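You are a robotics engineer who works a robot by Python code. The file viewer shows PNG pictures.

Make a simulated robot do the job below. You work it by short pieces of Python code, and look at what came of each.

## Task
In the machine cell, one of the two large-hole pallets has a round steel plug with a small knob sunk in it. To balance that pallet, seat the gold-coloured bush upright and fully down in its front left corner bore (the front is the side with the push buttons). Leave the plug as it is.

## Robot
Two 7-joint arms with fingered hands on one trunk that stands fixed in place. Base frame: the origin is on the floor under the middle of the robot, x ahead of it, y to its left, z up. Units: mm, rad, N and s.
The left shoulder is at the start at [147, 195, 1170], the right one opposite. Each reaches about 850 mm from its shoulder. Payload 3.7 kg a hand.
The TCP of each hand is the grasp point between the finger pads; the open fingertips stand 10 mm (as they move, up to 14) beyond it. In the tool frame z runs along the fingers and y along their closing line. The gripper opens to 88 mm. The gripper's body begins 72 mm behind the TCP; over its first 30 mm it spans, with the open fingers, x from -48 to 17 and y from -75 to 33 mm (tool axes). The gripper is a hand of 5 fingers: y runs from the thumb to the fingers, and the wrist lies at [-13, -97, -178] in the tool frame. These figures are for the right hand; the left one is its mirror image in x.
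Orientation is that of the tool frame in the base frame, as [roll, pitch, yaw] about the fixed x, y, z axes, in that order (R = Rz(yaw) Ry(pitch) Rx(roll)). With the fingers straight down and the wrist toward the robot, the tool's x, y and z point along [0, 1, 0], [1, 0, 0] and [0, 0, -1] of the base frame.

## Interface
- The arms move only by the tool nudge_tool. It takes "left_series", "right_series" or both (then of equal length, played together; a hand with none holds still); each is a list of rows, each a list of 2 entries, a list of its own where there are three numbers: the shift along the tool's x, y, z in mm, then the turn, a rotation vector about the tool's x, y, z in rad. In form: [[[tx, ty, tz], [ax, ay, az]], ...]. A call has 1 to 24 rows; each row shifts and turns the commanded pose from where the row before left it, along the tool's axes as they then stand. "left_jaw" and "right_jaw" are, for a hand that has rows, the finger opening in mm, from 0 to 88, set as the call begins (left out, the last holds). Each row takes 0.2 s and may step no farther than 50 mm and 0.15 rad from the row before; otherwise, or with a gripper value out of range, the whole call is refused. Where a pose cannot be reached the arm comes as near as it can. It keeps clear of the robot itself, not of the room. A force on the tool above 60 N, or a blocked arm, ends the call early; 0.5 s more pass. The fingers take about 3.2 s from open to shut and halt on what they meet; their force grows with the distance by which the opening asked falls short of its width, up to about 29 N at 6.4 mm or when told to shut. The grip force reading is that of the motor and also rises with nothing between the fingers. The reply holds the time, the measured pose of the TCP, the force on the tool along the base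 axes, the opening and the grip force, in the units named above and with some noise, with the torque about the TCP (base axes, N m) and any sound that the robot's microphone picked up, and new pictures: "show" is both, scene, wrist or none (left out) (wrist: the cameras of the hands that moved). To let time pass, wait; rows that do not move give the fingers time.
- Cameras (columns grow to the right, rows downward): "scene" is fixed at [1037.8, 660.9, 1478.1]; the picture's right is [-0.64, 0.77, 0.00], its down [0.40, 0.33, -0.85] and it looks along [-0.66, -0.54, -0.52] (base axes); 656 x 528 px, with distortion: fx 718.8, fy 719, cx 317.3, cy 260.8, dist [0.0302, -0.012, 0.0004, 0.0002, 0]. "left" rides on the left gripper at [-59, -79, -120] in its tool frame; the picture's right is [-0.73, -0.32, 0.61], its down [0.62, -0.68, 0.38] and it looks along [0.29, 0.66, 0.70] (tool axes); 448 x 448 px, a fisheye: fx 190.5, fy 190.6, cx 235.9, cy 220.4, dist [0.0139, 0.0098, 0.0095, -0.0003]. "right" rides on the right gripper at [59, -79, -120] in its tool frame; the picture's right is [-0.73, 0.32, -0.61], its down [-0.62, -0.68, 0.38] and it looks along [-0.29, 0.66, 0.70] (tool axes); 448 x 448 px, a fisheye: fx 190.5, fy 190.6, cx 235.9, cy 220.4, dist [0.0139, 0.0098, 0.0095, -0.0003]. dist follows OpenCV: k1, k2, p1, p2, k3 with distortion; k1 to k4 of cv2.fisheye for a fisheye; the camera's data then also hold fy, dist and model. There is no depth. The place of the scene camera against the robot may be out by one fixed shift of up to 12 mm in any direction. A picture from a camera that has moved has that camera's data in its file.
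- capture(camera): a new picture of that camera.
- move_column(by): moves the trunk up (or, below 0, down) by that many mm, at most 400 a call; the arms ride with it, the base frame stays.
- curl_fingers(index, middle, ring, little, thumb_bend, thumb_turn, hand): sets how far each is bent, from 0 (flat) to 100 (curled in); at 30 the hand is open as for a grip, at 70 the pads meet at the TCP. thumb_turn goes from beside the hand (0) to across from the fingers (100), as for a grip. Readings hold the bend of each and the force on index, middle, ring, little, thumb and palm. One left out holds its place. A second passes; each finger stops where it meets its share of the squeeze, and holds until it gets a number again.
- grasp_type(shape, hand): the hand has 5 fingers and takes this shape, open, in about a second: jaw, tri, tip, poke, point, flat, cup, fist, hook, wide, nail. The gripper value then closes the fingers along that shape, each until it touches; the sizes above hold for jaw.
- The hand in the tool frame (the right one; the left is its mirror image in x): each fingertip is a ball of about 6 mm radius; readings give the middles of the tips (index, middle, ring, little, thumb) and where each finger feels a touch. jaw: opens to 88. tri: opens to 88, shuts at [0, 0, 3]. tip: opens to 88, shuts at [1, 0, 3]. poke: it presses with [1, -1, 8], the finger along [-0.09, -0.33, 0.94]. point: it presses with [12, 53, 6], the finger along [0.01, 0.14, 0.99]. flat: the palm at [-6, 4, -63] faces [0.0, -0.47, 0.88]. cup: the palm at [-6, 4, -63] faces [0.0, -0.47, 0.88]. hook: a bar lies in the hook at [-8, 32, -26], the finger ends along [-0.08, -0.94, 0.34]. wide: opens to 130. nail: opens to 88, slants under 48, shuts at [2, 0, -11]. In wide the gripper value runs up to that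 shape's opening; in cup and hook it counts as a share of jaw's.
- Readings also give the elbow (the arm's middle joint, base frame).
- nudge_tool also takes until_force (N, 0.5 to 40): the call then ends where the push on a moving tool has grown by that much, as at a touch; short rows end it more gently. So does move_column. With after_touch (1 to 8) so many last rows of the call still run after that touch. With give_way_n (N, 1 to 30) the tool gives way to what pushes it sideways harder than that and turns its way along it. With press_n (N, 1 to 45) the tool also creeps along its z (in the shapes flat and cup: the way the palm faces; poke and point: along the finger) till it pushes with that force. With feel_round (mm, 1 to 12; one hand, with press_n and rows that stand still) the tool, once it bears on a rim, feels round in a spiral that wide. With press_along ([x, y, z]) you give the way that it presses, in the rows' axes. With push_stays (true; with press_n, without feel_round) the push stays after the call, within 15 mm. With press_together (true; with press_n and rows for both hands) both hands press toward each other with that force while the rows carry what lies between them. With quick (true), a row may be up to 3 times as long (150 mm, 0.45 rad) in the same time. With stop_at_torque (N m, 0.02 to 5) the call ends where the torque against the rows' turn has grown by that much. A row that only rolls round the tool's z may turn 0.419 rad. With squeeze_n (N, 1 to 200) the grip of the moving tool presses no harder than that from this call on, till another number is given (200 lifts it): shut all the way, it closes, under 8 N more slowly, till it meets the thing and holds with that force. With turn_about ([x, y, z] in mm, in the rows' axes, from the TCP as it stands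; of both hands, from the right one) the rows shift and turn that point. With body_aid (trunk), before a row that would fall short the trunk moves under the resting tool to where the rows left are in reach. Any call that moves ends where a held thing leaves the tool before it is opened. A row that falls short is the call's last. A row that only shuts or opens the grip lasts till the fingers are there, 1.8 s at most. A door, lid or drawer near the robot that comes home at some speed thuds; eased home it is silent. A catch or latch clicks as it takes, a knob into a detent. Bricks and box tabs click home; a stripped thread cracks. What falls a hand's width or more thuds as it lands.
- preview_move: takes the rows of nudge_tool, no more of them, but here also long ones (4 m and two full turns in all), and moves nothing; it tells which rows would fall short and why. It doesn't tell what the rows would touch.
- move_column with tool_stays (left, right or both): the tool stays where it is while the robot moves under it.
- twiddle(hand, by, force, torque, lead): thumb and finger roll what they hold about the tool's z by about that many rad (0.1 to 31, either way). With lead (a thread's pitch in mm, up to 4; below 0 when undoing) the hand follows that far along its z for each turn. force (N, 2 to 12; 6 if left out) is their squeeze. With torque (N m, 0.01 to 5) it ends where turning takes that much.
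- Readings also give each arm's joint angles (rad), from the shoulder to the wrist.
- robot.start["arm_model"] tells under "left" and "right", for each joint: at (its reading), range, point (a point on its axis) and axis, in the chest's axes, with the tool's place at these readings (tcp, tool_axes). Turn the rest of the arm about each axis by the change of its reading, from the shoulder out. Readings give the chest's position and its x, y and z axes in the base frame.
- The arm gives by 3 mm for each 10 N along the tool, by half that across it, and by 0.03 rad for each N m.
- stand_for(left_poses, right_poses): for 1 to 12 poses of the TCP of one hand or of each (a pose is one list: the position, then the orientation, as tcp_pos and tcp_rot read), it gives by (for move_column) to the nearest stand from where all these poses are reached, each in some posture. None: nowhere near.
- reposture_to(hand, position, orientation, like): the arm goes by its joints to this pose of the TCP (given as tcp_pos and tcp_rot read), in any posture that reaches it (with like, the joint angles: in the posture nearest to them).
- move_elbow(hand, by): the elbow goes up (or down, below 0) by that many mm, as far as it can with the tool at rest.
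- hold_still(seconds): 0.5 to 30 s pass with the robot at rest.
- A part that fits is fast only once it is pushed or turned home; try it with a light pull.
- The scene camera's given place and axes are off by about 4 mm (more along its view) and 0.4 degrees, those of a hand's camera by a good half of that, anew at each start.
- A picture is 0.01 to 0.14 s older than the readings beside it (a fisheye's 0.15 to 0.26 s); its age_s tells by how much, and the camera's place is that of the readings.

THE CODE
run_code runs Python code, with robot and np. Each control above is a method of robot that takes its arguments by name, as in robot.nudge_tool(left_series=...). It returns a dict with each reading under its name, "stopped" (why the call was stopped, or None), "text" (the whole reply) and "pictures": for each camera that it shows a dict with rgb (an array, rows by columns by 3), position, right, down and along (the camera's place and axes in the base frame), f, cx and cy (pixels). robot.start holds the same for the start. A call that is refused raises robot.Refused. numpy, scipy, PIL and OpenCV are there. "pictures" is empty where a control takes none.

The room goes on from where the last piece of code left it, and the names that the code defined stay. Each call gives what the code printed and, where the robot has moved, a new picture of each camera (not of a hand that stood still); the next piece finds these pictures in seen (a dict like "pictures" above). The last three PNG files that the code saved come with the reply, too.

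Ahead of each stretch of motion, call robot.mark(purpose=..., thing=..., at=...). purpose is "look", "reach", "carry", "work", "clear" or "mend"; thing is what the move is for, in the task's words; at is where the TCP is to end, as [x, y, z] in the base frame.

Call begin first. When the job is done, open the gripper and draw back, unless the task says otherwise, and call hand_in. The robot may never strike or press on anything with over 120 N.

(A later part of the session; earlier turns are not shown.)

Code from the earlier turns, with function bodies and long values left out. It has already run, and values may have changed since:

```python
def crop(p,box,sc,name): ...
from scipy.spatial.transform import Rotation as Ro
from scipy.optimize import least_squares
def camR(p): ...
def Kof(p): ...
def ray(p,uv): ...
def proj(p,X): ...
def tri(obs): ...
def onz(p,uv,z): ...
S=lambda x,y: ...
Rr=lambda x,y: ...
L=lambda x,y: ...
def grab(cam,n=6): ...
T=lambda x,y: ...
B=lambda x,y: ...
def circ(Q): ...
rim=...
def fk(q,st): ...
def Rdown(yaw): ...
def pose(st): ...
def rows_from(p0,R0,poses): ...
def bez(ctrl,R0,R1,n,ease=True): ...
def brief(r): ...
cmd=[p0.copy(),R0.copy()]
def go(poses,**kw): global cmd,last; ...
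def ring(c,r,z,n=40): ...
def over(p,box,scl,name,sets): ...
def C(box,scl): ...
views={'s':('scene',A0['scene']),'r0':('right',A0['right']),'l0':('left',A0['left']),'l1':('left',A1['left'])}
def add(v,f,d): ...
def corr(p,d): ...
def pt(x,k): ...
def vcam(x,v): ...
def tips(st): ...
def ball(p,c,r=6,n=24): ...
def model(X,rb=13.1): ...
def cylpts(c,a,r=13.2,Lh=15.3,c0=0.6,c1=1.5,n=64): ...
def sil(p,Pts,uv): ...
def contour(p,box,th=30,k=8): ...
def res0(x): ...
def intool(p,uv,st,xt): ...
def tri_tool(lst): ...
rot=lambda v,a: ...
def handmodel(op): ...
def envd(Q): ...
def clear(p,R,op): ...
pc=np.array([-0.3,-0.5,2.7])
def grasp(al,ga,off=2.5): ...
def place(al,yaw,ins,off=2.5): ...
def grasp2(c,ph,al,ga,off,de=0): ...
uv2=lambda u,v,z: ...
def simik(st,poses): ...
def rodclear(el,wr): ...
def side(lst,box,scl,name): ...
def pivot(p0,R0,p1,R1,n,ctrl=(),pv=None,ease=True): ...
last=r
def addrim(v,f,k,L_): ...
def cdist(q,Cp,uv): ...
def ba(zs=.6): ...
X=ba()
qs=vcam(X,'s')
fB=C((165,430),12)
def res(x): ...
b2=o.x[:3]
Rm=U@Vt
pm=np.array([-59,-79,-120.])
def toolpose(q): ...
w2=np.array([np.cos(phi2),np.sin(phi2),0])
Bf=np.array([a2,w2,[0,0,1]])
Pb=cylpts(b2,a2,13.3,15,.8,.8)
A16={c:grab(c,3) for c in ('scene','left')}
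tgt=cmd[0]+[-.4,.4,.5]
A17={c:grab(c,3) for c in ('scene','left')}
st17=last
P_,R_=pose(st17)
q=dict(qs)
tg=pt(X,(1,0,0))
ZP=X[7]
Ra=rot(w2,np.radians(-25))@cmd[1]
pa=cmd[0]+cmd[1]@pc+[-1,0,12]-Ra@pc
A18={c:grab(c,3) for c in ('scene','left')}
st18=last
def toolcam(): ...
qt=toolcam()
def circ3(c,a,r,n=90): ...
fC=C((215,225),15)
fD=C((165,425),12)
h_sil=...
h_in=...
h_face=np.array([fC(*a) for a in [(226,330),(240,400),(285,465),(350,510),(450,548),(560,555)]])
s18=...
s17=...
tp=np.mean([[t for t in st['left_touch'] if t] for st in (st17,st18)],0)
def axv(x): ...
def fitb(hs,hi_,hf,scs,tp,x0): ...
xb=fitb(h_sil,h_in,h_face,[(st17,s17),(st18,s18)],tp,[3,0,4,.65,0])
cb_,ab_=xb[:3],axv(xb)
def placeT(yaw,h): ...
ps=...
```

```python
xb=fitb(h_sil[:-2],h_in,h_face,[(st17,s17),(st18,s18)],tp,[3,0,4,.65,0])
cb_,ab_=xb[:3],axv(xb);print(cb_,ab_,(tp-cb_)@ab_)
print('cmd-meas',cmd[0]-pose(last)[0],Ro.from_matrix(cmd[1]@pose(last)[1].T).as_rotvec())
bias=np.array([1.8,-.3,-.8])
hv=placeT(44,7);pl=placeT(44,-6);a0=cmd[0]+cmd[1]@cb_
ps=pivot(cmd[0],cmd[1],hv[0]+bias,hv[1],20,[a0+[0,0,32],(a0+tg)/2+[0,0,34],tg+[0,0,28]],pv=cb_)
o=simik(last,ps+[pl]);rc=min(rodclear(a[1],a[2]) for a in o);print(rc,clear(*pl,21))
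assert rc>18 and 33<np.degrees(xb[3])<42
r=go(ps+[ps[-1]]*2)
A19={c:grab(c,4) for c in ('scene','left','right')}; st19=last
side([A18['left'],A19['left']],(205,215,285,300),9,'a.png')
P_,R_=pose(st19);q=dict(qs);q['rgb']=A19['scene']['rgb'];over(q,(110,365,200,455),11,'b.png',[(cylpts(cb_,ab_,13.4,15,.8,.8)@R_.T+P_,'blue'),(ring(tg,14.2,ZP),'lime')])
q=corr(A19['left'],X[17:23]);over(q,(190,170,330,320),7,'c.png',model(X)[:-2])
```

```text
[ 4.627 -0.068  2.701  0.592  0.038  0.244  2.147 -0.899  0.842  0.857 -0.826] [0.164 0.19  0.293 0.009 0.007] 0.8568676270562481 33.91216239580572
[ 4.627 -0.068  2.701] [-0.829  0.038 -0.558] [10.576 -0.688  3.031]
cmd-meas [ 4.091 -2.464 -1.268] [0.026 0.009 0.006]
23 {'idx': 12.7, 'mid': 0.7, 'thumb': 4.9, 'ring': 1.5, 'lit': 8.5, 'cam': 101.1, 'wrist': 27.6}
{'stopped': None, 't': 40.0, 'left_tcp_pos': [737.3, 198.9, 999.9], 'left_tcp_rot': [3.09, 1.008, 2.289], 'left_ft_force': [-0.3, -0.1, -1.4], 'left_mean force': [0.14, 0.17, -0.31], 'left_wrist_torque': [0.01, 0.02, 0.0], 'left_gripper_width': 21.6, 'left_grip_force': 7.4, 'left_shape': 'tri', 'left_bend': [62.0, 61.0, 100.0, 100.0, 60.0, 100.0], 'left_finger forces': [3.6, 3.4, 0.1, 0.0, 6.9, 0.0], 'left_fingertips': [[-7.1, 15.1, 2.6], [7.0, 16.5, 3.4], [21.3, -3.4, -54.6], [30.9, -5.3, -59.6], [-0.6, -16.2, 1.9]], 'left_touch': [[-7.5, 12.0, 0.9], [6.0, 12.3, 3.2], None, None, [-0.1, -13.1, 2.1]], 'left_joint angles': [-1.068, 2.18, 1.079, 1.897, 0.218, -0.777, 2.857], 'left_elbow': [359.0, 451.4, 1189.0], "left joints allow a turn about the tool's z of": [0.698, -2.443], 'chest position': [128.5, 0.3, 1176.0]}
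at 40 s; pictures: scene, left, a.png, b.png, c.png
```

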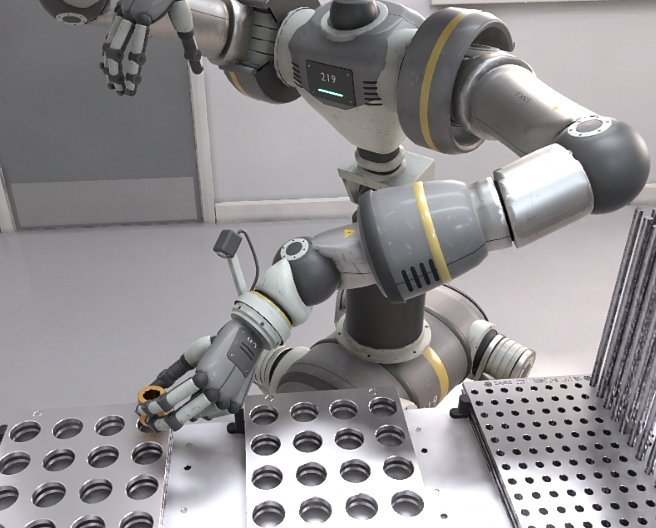

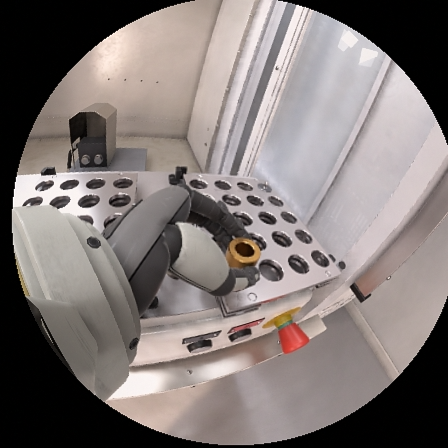

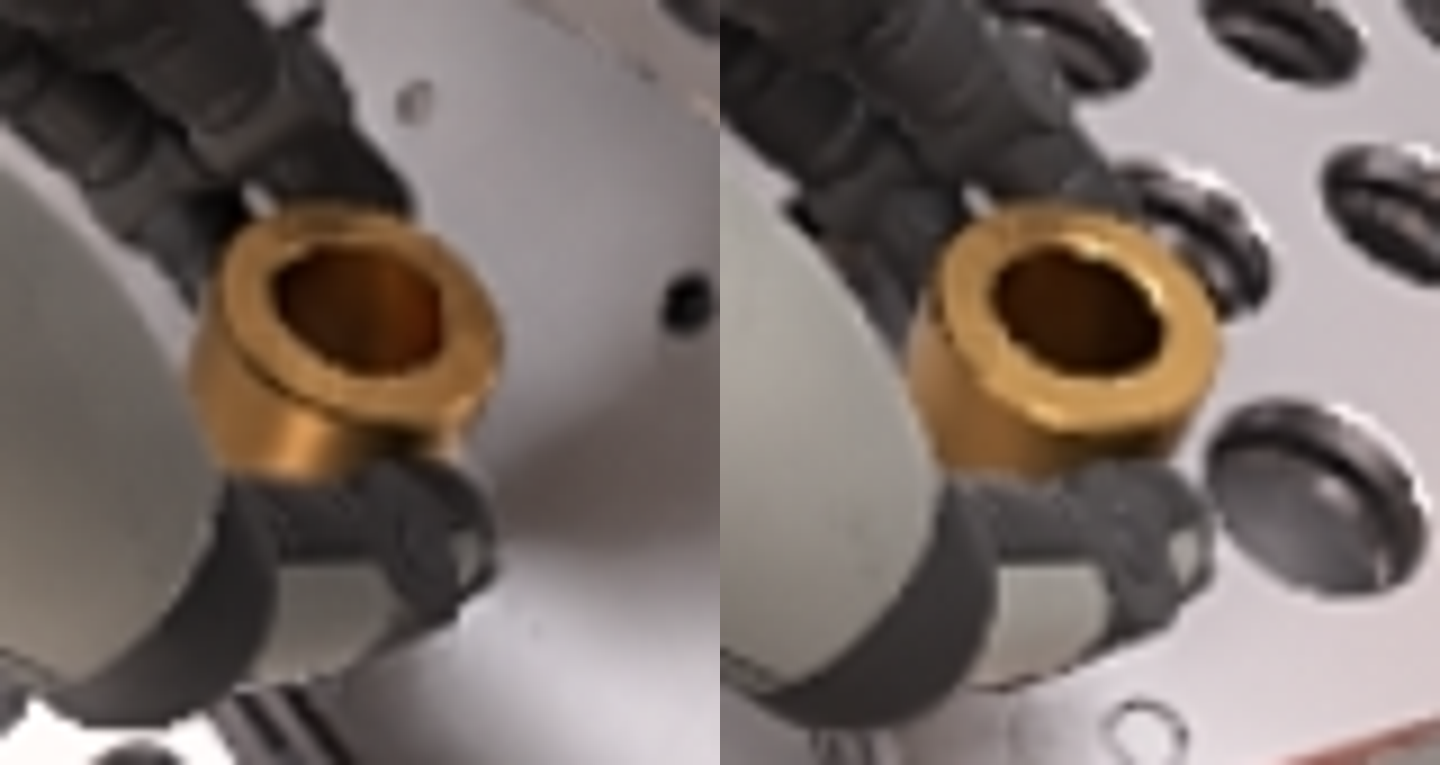

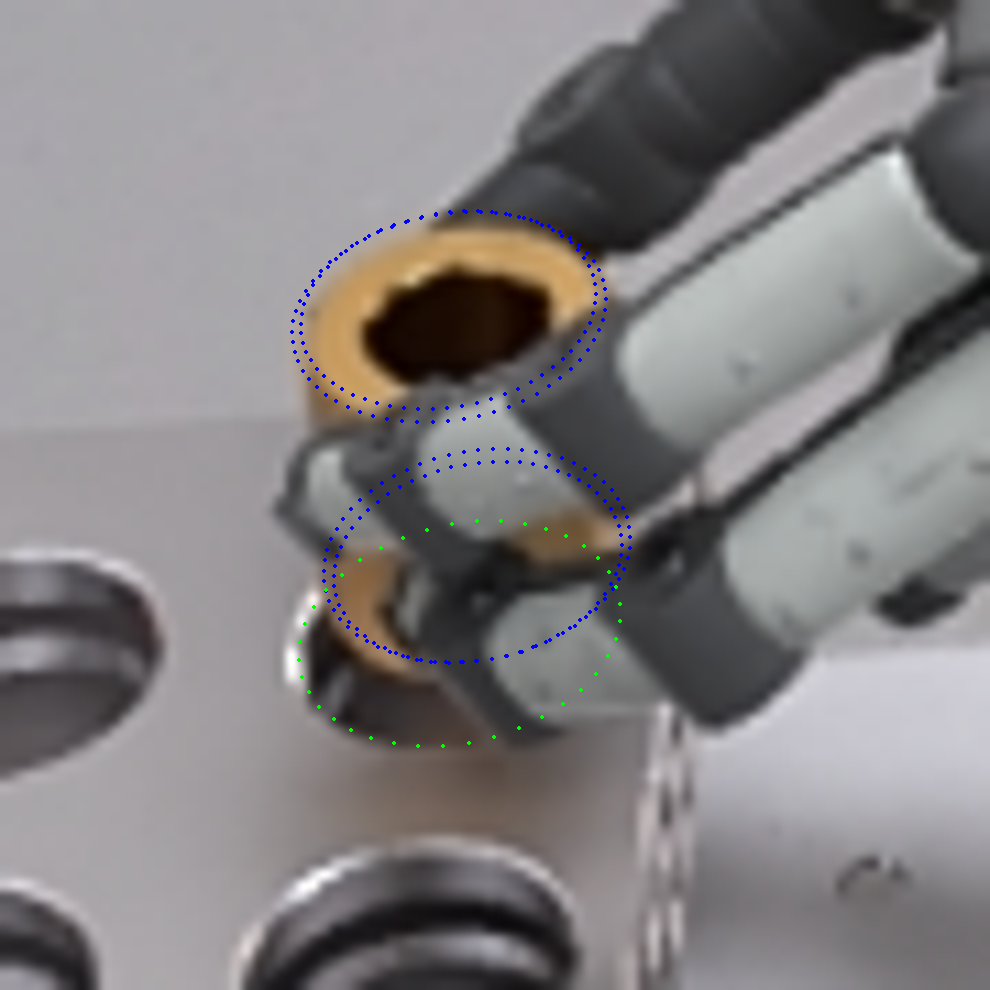

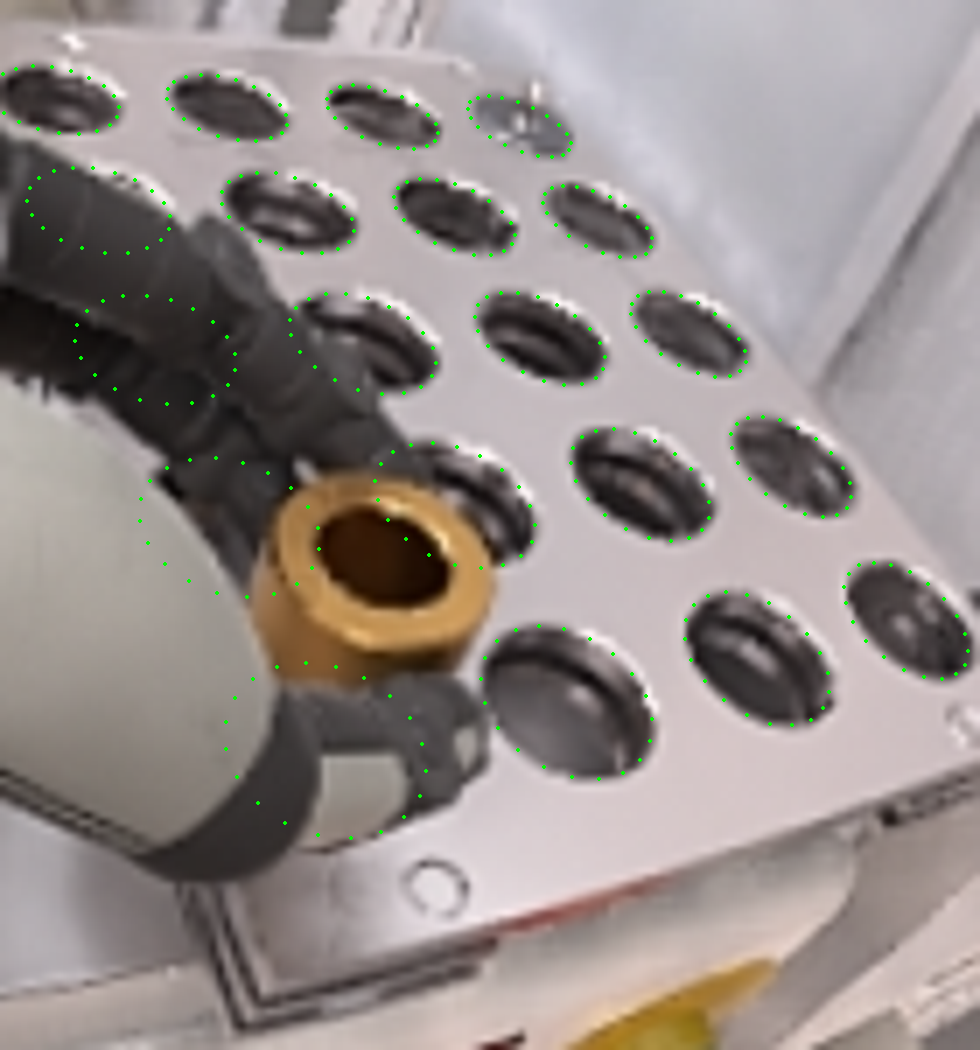

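```python
crop(A19['scene'],(130,378,180,440),16,'a.png')
crop(A19['left'],(215,225,275,285),15,'b.png')
crop(A19['right'],(110,140,180,205),12,'c.png')
views['l19']=('left',A19['left'])
add('l19',C((190,170),7),{(1,1,0):(568,701),(1,2,0):(759,657),(1,3,0):(908,620),(1,2,1):(643,483),(1,3,1):(793,466),(1,2,2):(541,337),(1,3,2):(690,333),(1,1,3):(290,211),(1,2,3):(456,215),(1,3,3):(599,220),(1,1,4):(228,106),(1,2,4):(384,115),(1,0,4):(60,99)})
X=ba();qs=vcam(X,'s');q19=vcam(X,'l19');tg=pt(X,(1,0,0));ZP=X[7]
```

```text
rms 0.1853284834197135 82.36602415306596
[ 572.906  359.495  738.691  195.87     0.79     0.789   40.516  970.072  680.183  381.194 1000.375]
[[-2.758 -3.003 -1.254 -0.001 -0.    -0.003]
 [-1.569 -1.745 -1.698 -0.007  0.006  0.   ]
 [ 0.78  -2.537 -0.629 -0.003  0.002 -0.005]]
s [-0.054 -0.059 -0.025 -0.    -0.    -0.001]
r0 [ 0.062 -0.198 -0.05  -0.001  0.001 -0.002]
l0 [ 0.046 -0.336  0.153 -0.001  0.002 -0.001]
l1 [ 0.026  0.563  0.871 -0.005 -0.    -0.001]
l2 [-0.456  0.215 -1.059 -0.     0.002 -0.001]
l6 [-0. -0. -0. -0. -0.  0.]
l7 [-0.391  0.189 -0.234  0.002  0.002  0.005]
l3 [-0.74  -0.304 -0.91   0.003 -0.     0.001]
l8 [-0.064 -0.01   0.01   0.    -0.    -0.   ]
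l14 [ 1.451 -0.361  1.084 -0.    -0.002 -0.001]
l19 [ 0.006 -0.091 -0.05  -0.001 -0.001 -0.001]
at 40 s; pictures: a.png, b.png, c.png
```

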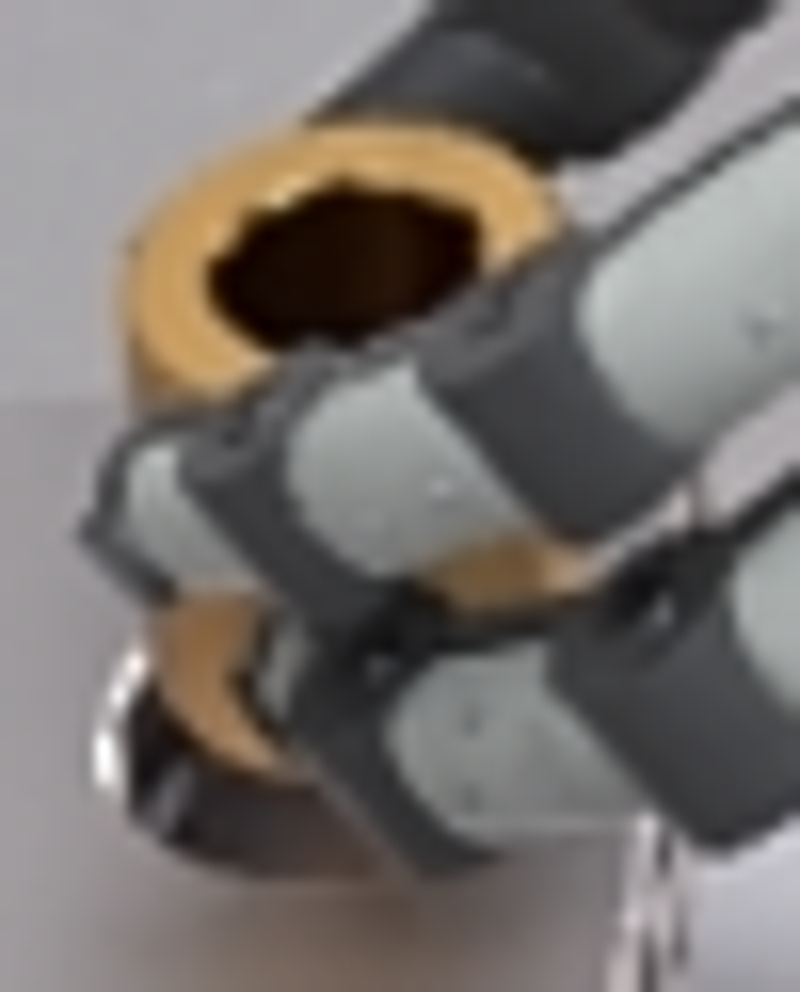

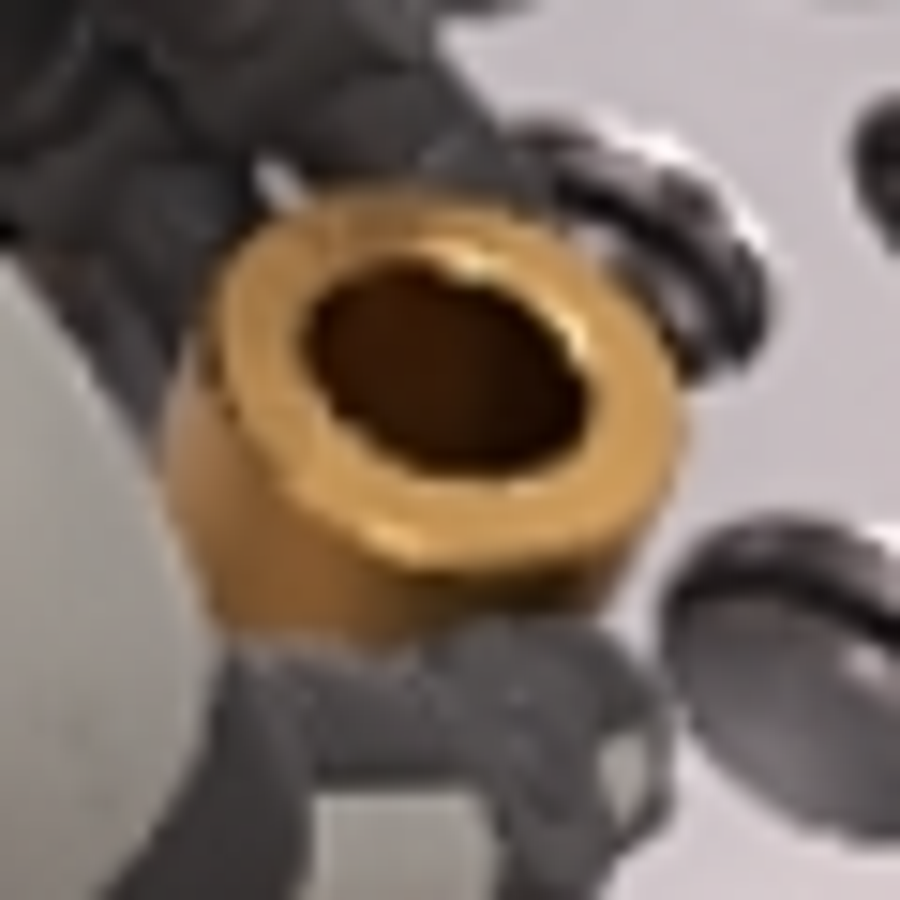

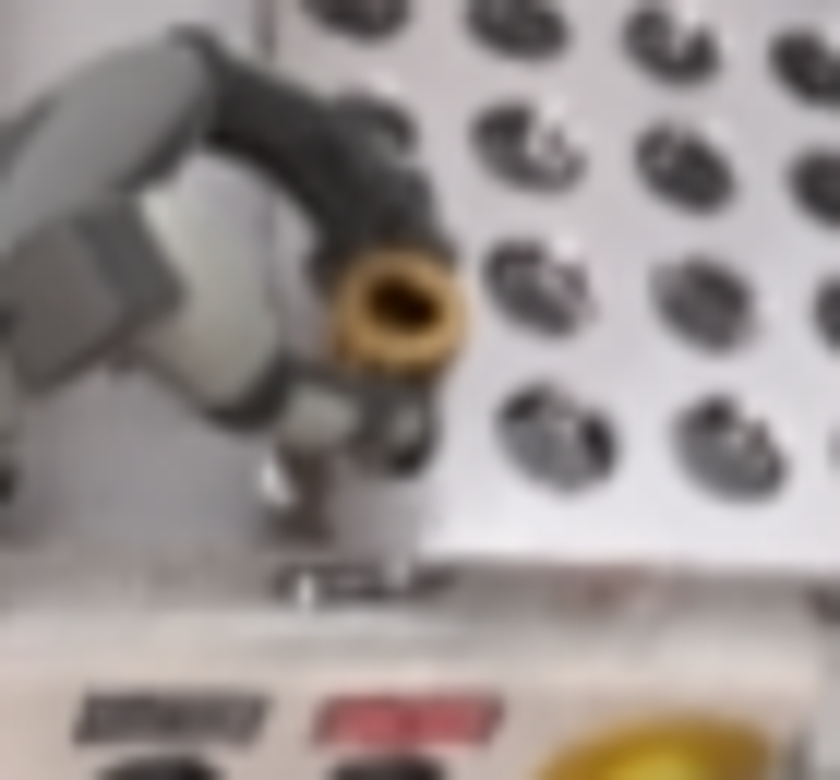

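```python
fE=C((130,378),16)
s_sil=np.array([fE(*a) for a in [(118,290),(130,240),(175,185),(240,145),(310,124),(390,120),(470,130),(530,168),(566,220),(122,350),(128,410),(146,620),(160,690),(200,745),(250,773),(295,783)]])
s_in=np.array([fE(*a) for a in [(208,280),(240,225),(335,183),(420,190),(478,222),(480,265),(280,348),(230,322)]])
h_sil=np.array([fC(*a) for a in [(222,280),(265,225),(330,195),(400,188),(500,207),(590,255),(655,330),(692,420),(678,490),(645,555),(605,612),(162,440),(185,365)]])
h_in=np.array([fC(*a) for a in [(303,345),(325,292),(410,258),(490,282),(555,328),(590,395),(570,450),(480,478),(395,458),(330,405)]])
h_sh=np.array([fC(*a) for a in [(410,568),(490,572),(570,565),(340,535),(280,490)]])
P_,R_=pose(st19);print('reading-based',P_+R_@cb_-tg,R_@ab_)
def res(x):
    c=x[:3];a=np.array([x[3],x[4],1]);a/=np.linalg.norm(a);Pts=cylpts(c,a,x[5],15,.8,.8);inn=circ3(c+a*14.4,a,x[6])
    return np.r_[sil(qs,Pts,s_sil)/.3,cdist(qs,inn,s_in)/.4,sil(q19,Pts,h_sil)/.4,cdist(q19,inn,h_in)/.5,cdist(q19,circ3(c+a*14.2,a,x[5]),h_sh)/.5]
o=least_squares(res,np.r_[P_+R_@cb_,0,0,13.3,8],x_scale='jac');sd=np.sqrt(np.diag(np.linalg.inv(o.jac.T@o.jac)))
cw=o.x[:3];aw=np.array([o.x[3],o.x[4],1]);aw/=np.linalg.norm(aw)
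print(cw-tg,aw,o.x[5:],sd,o.fun.std());print('bottom',cw-15*aw-tg,'top',cw+15*aw-tg)
print('in tool',R_.T@(cw-P_),R_.T@aw)
print('rim by scene',circ(onz(qs,rim,ZP))[0]-tg[:2])
print('top by right',tri([(vcam(X,'r0'),C((110,140),12)(401,305)),(qs,fE(345,266)),(q19,fC(446,368))])[0]-tg)
q=dict(qs);q['rgb']=A19['scene']['rgb'];over(q,(130,378,180,440),16,'a.png',[(cylpts(cw,aw,o.x[5],15,.8,.8),'blue'),(ring(tg,14.2,ZP),'lime')])
over(q19,(215,225,275,285),15,'b.png',[(cylpts(cw,aw,o.x[5],15,.8,.8),'blue')])
```

```text
reading-based [-1.459  3.216 24.474] [-0.013  0.029  1.   ]
[-0.908  4.001 23.524] [-0.04   0.028  0.999] [13.489  7.82 ] [0.11  0.14  0.114 0.01  0.013 0.078 0.109] 0.6773331503150168
bottom [-0.301  3.577  8.543] top [-1.515  4.425 38.506]
in tool [5.552 0.846 3.062] [-0.819  0.018 -0.573]
rim by scene [0.069 0.534]
top by right [-1.773  4.344 37.694]
at 40 s; pictures: a.png, b.png
```

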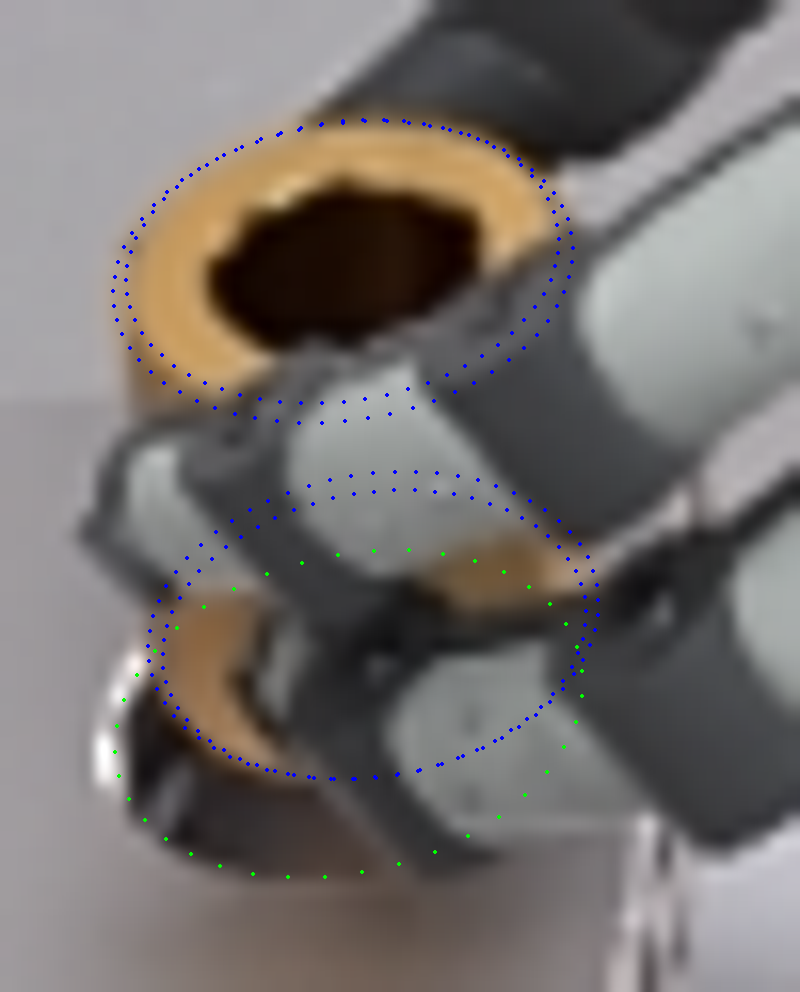

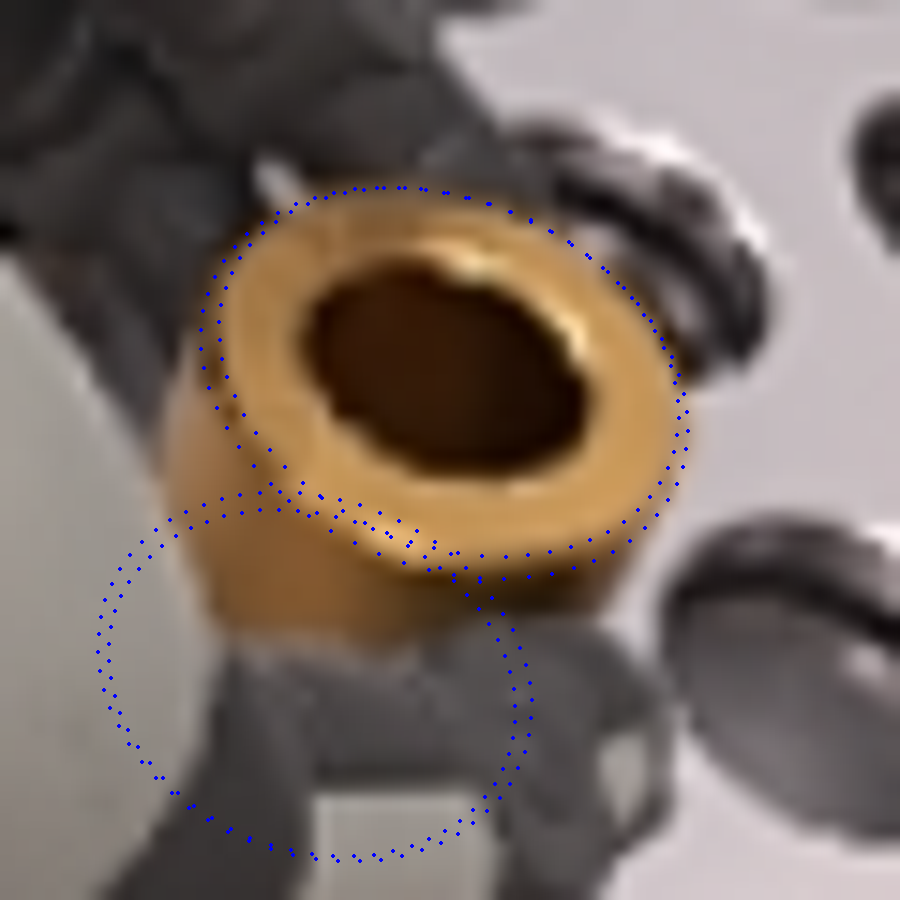

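```python
cmd=list(pose(st19));P_,R_=cmd
cb_=R_.T@(cw-P_);ab_=R_.T@aw;foot=cb_-15*ab_
dR=Ro.from_rotvec(np.cross(aw,[0,0,1])*0.95).as_matrix();Rn=dR@R_
goal=tg+[0.05,0.35,2.0]
robot.mark(purpose='carry',thing='gold-coloured bush',at=(goal-[0,0,7]-Rn@foot).round(1).tolist())
ps=pivot(P_,R_,goal-Rn@foot,Rn,4,pv=foot)
r=go(ps+[ps[-1]]*2)
A20={c:grab(c,4) for c in ('scene','left')}; st20=last
P_,R_=pose(st20);print(P_+R_@foot-tg,R_@ab_)
q=dict(qs);q['rgb']=A20['scene']['rgb'];over(q,(128,381,178,443),16,'a.png',[(cylpts(goal+[0,0,15],np.array([0,0,1.]),13.45,15,.8,.8),'blue'),(ring(tg,14.2,ZP),'lime')])
q=corr(A20['left'],X[17:23]);over(q,(190,170,330,320),7,'c.png',model(X)[:-2]+[(cylpts(goal+[0,0,15],np.array([0,0,1.]),13.45,15,.8,.8),'blue')])
```

```text
{'stopped': None, 't': 41.3, 'left_tcp_pos': [737.4, 192.6, 994.8], 'left_tcp_rot': [3.115, 0.962, 2.312], 'left_ft_force': [0.3, 0.8, -1.7], 'left_mean force': [-0.22, -0.28, -0.89], 'left_wrist_torque': [0.01, -0.01, 0.04], 'left_gripper_width': 21.6, 'left_grip_force': 7.8, 'left_shape': 'tri', 'left_bend': [62.0, 61.0, 100.0, 100.0, 60.0, 100.0], 'left_finger forces': [3.7, 3.4, 0.0, 0.0, 7.0, 0.0], 'left_fingertips': [[-7.1, 15.1, 2.6], [7.0, 16.5, 3.4], [21.3, -3.4, -54.6], [30.9, -5.3, -59.6], [-0.6, -16.2, 1.9]], 'left_touch': [[-7.0, 12.4, 1.2], [6.0, 11.6, 2.5], None, None, [-0.3, -13.2, 1.8]], 'left_joint angles': [-1.047, 2.208, 1.058, 1.887, 0.286, -0.789, 2.815], 'left_elbow': [364.6, 443.5, 1191.6], "left joints allow a turn about the tool's z of": [0.873, -2.443], 'chest position': [128.5, 0.2, 1176.0]}
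[-1.075 -2.188  3.436] [0.    0.003 1.   ]
at 41 s; pictures: scene, left, a.png, c.png
```

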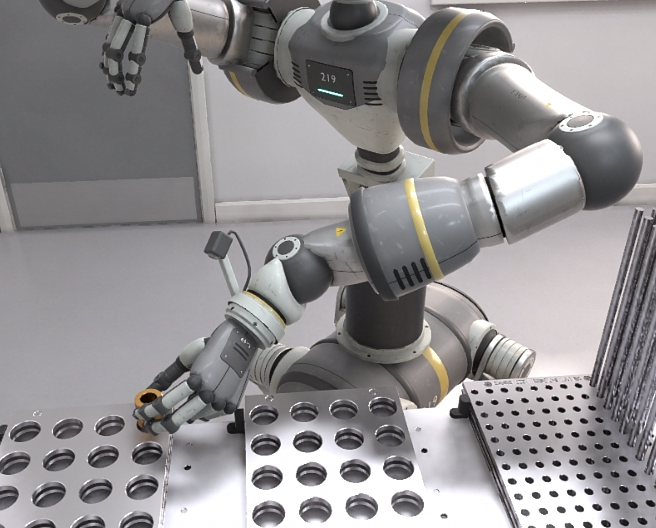

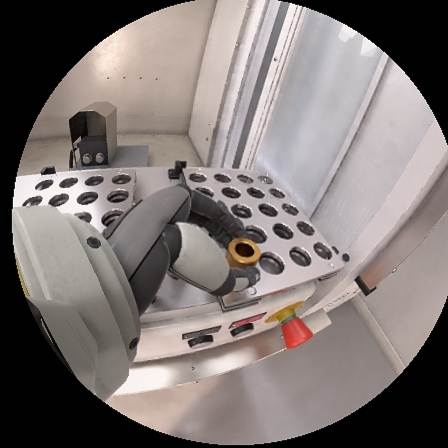

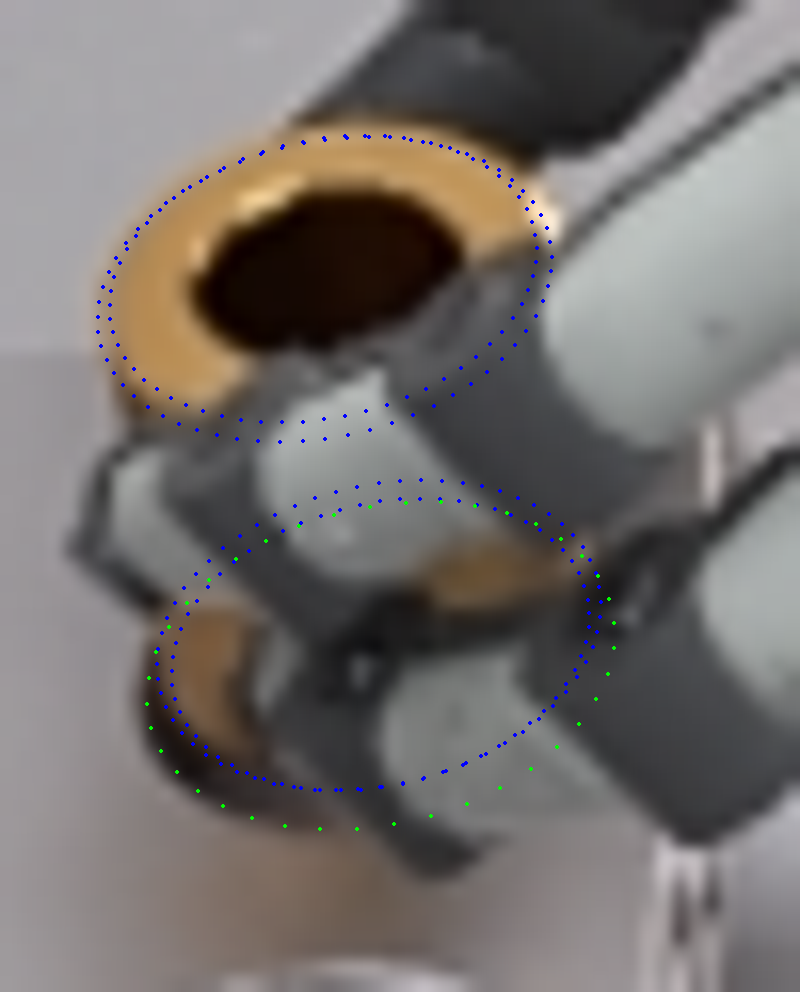

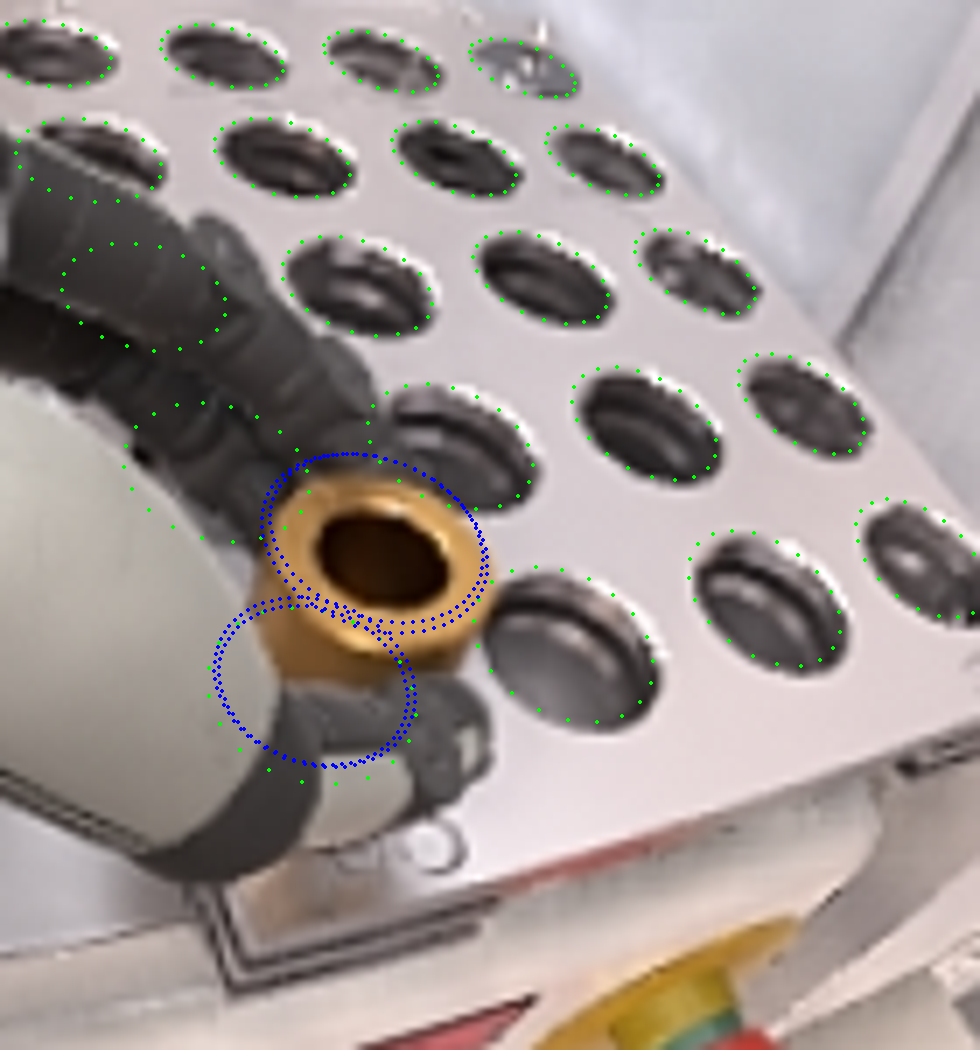

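```python
def register(p,f,d):
    q0=corr(p,X[17:23]);Pw=np.array([pt(X,k) for k in d]);uv=np.array([f(*v) for v in d.values()])
    o=least_squares(lambda x:np.r_[((proj(corr(q0,x),Pw)-uv)/.25).ravel(),x/[1,1,1,.002,.002,.002]],np.zeros(6),x_scale='jac');print('reg',o.x,o.fun.std());return corr(q0,o.x)
q20=register(A20['left'],C((190,170),7),{(1,1,0):(571,650),(1,2,0):(773,604),(1,2,1):(651,427),(1,3,1):(808,407),(1,1,2):(361,287),(1,2,2):(546,279),(1,3,2):(701,274),(1,1,3):(287,158),(1,2,3):(459,159),(1,3,3):(607,162),(1,1,4):(226,56),(1,2,4):(386,61),(1,0,4):(54,53)})
fF=C((128,381),16)
s_sil=np.array([fF(*a) for a in [(94,310),(108,245),(150,192),(220,150),(295,124),(370,118),(450,130),(520,165),(560,220),(110,400),(156,620),(165,700),(200,745),(250,770)]])
s_in=np.array([fF(*a) for a in [(190,290),(222,238),(320,188),(400,188),(450,220),(465,255),(265,352),(212,332)]])
def res(x):
    c=x[:3];a=R_@ab_;Pts=cylpts(c,a,13.49,15,.8,.8);inn=circ3(c+a*14.4,a,7.82)
    return np.r_[sil(qs,Pts,s_sil)/.3,cdist(qs,inn,s_in)/.4,sil(q20,Pts,h_sil)/.4,cdist(q20,inn,h_in)/.5,cdist(q20,circ3(c+a*14.2,a,13.49),h_sh)/.5]
o=least_squares(res,P_+R_@cb_);off=o.x-15*R_@ab_-tg;print('foot',off,o.fun.std())
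c_cam=camR(q19).T@(cw-15*aw-q19['position']);print('hand only',q20['position']+camR(q20)@c_cam-tg)
```

```text
reg [-0.58  -0.858  1.119 -0.001 -0.001 -0.002] 0.6725000826634462
foot [-1.02  -0.795  1.751] 0.9602348734754754
hand only [-0.605 -0.5    0.995]
at 41 s; pictures: none, as the robot has not moved
```

```python
p=cmd[0]+[0.85,0.9,0]
ps=[(p,cmd[1])]+[(p-[0,0,k],cmd[1]) for k in np.arange(1,10.1,1.0)]
r=go(ps,until_force=2.0)
A21={c:grab(c,4) for c in ('scene','left')}; st21=last
P_,R_=pose(st21);ft=P_+R_@foot-tg;print(ft,R_@ab_)
gl=tg+[0.05,.3,ft[2]]
q=dict(qs);q['rgb']=A21['scene']['rgb'];over(q,(128,385,178,447),16,'a.png',[(cylpts(gl+[0,0,15],np.array([0,0,1.]),13.45,15,.8,.8)[:128],'blue'),(ring(tg,14.2,ZP),'lime')])
side([A20['left'],A21['left']],(205,215,285,300),9,'b.png')
```

```text
{'stopped': "stopped in row 7 (left hand): the force on the tool changed by as much as was asked; the commanded pose now lies on the row's line, as far along as the tool got", 't': 43.3, 'left_tcp_pos': [740.2, 194.9, 991.1], 'left_tcp_rot': [3.118, 0.962, 2.314], 'left_ft_force': [-0.2, -0.1, -0.3], 'left_wrist_torque': [0.0, 0.04, -0.01], 'left_gripper_width': 22.2, 'left_grip_force': 7.7, 'left_shape': 'tri', 'left_bend': [61.0, 61.0, 100.0, 100.0, 60.0, 100.0], 'left_finger forces': [3.5, 4.0, 0.0, 0.1, 7.5, 0.0], 'left_fingertips': [[-6.5, 15.7, 3.1], [7.0, 16.5, 3.4], [21.3, -3.4, -54.6], [30.9, -5.3, -59.6], [-0.9, -16.9, 2.4]], 'left_touch': [[-7.6, 12.5, 1.2], [5.5, 11.9, 3.1], None, None, [0.1, -12.9, 1.8]], 'left_joint angles': [-1.056, 2.211, 1.058, 1.876, 0.279, -0.782, 2.819], 'left_elbow': [365.9, 447.1, 1195.5], "left joints allow a turn about the tool's z of": [0.698, -2.443], 'chest position': [128.3, 0.1, 1176.0]}
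{'stopped in row 7 (left hand)': "the force on the tool changed by as much as was asked; the commanded pose now lies on the row's line, as far along as the tool got"}
[ 1.698  0.087 -0.265] [0.002 0.004 1.   ]
at 43 s; pictures: scene, left, a.png, b.png
```

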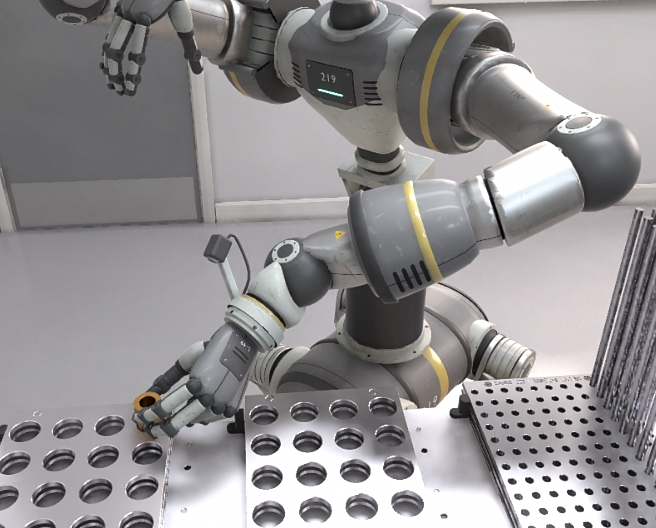

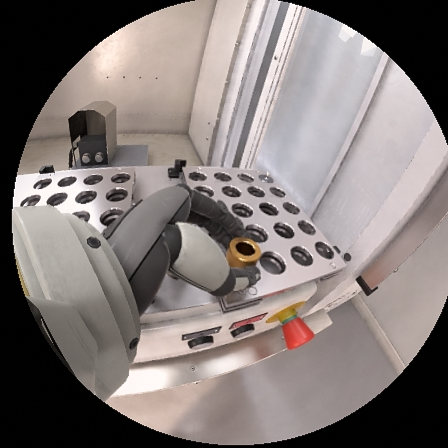

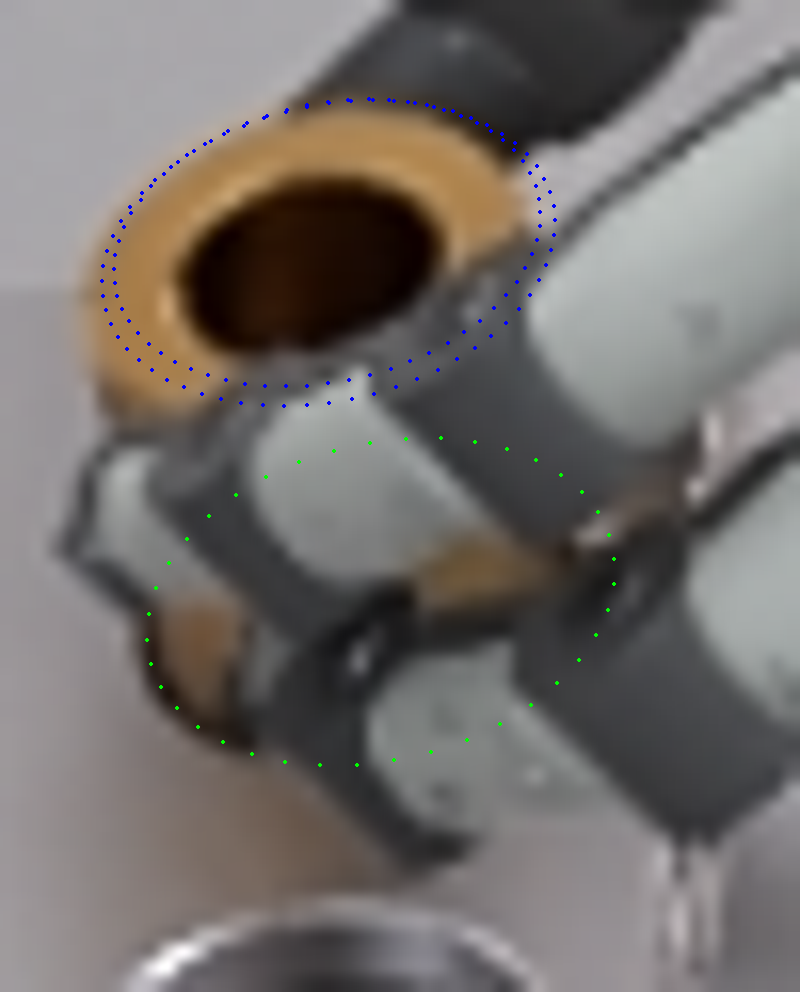

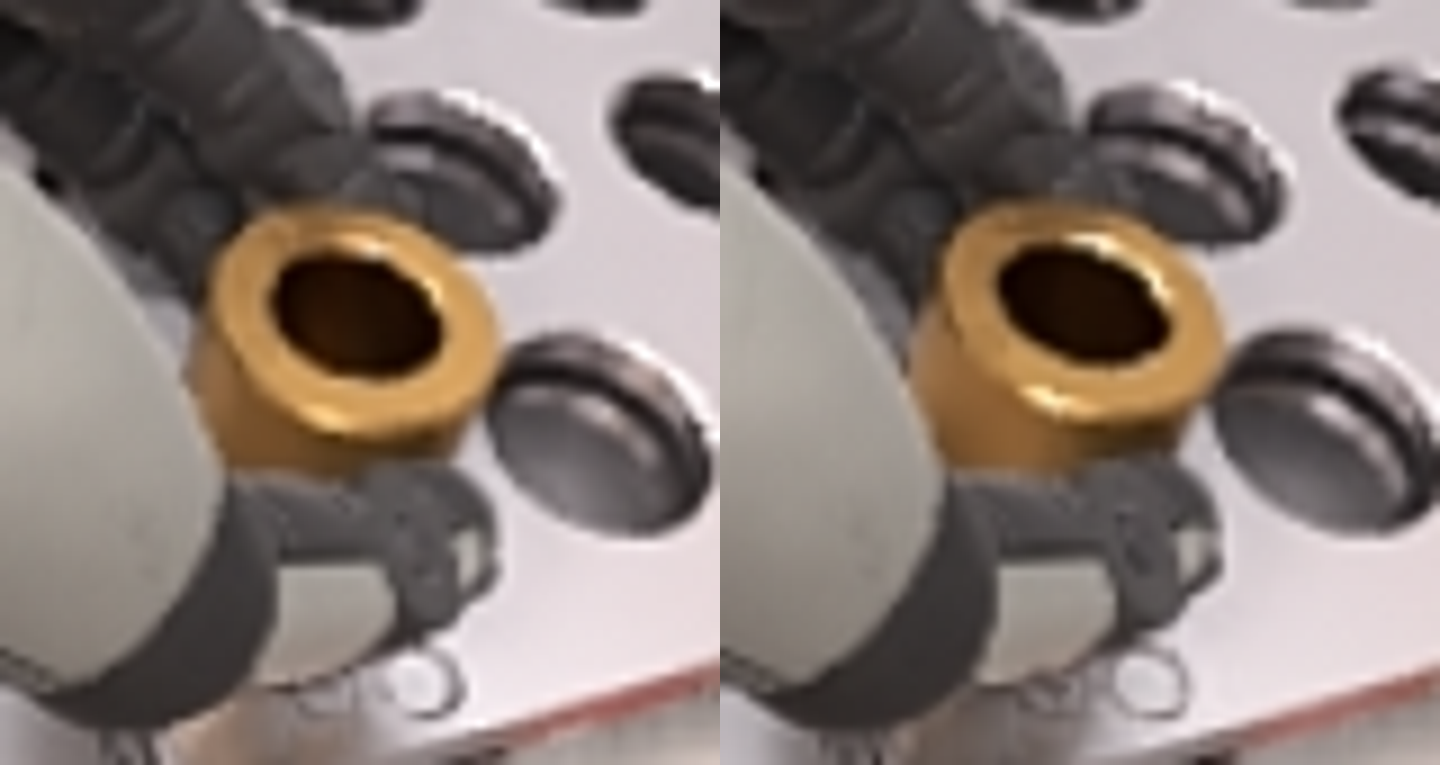

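```python
crop(A21['scene'],(128,385,178,447),16,'a.png')
crop(A21['left'],(215,225,275,285),15,'b.png')
q=corr(A21['left'],X[17:23]);over(q,(190,165,340,315),7,'c.png',[(pt(X,(1,i,j)),'lime') for i in range(4) for j in range(5)]+model(X)[:-2])
```

```text
at 43 s; pictures: a.png, b.png, c.png
```

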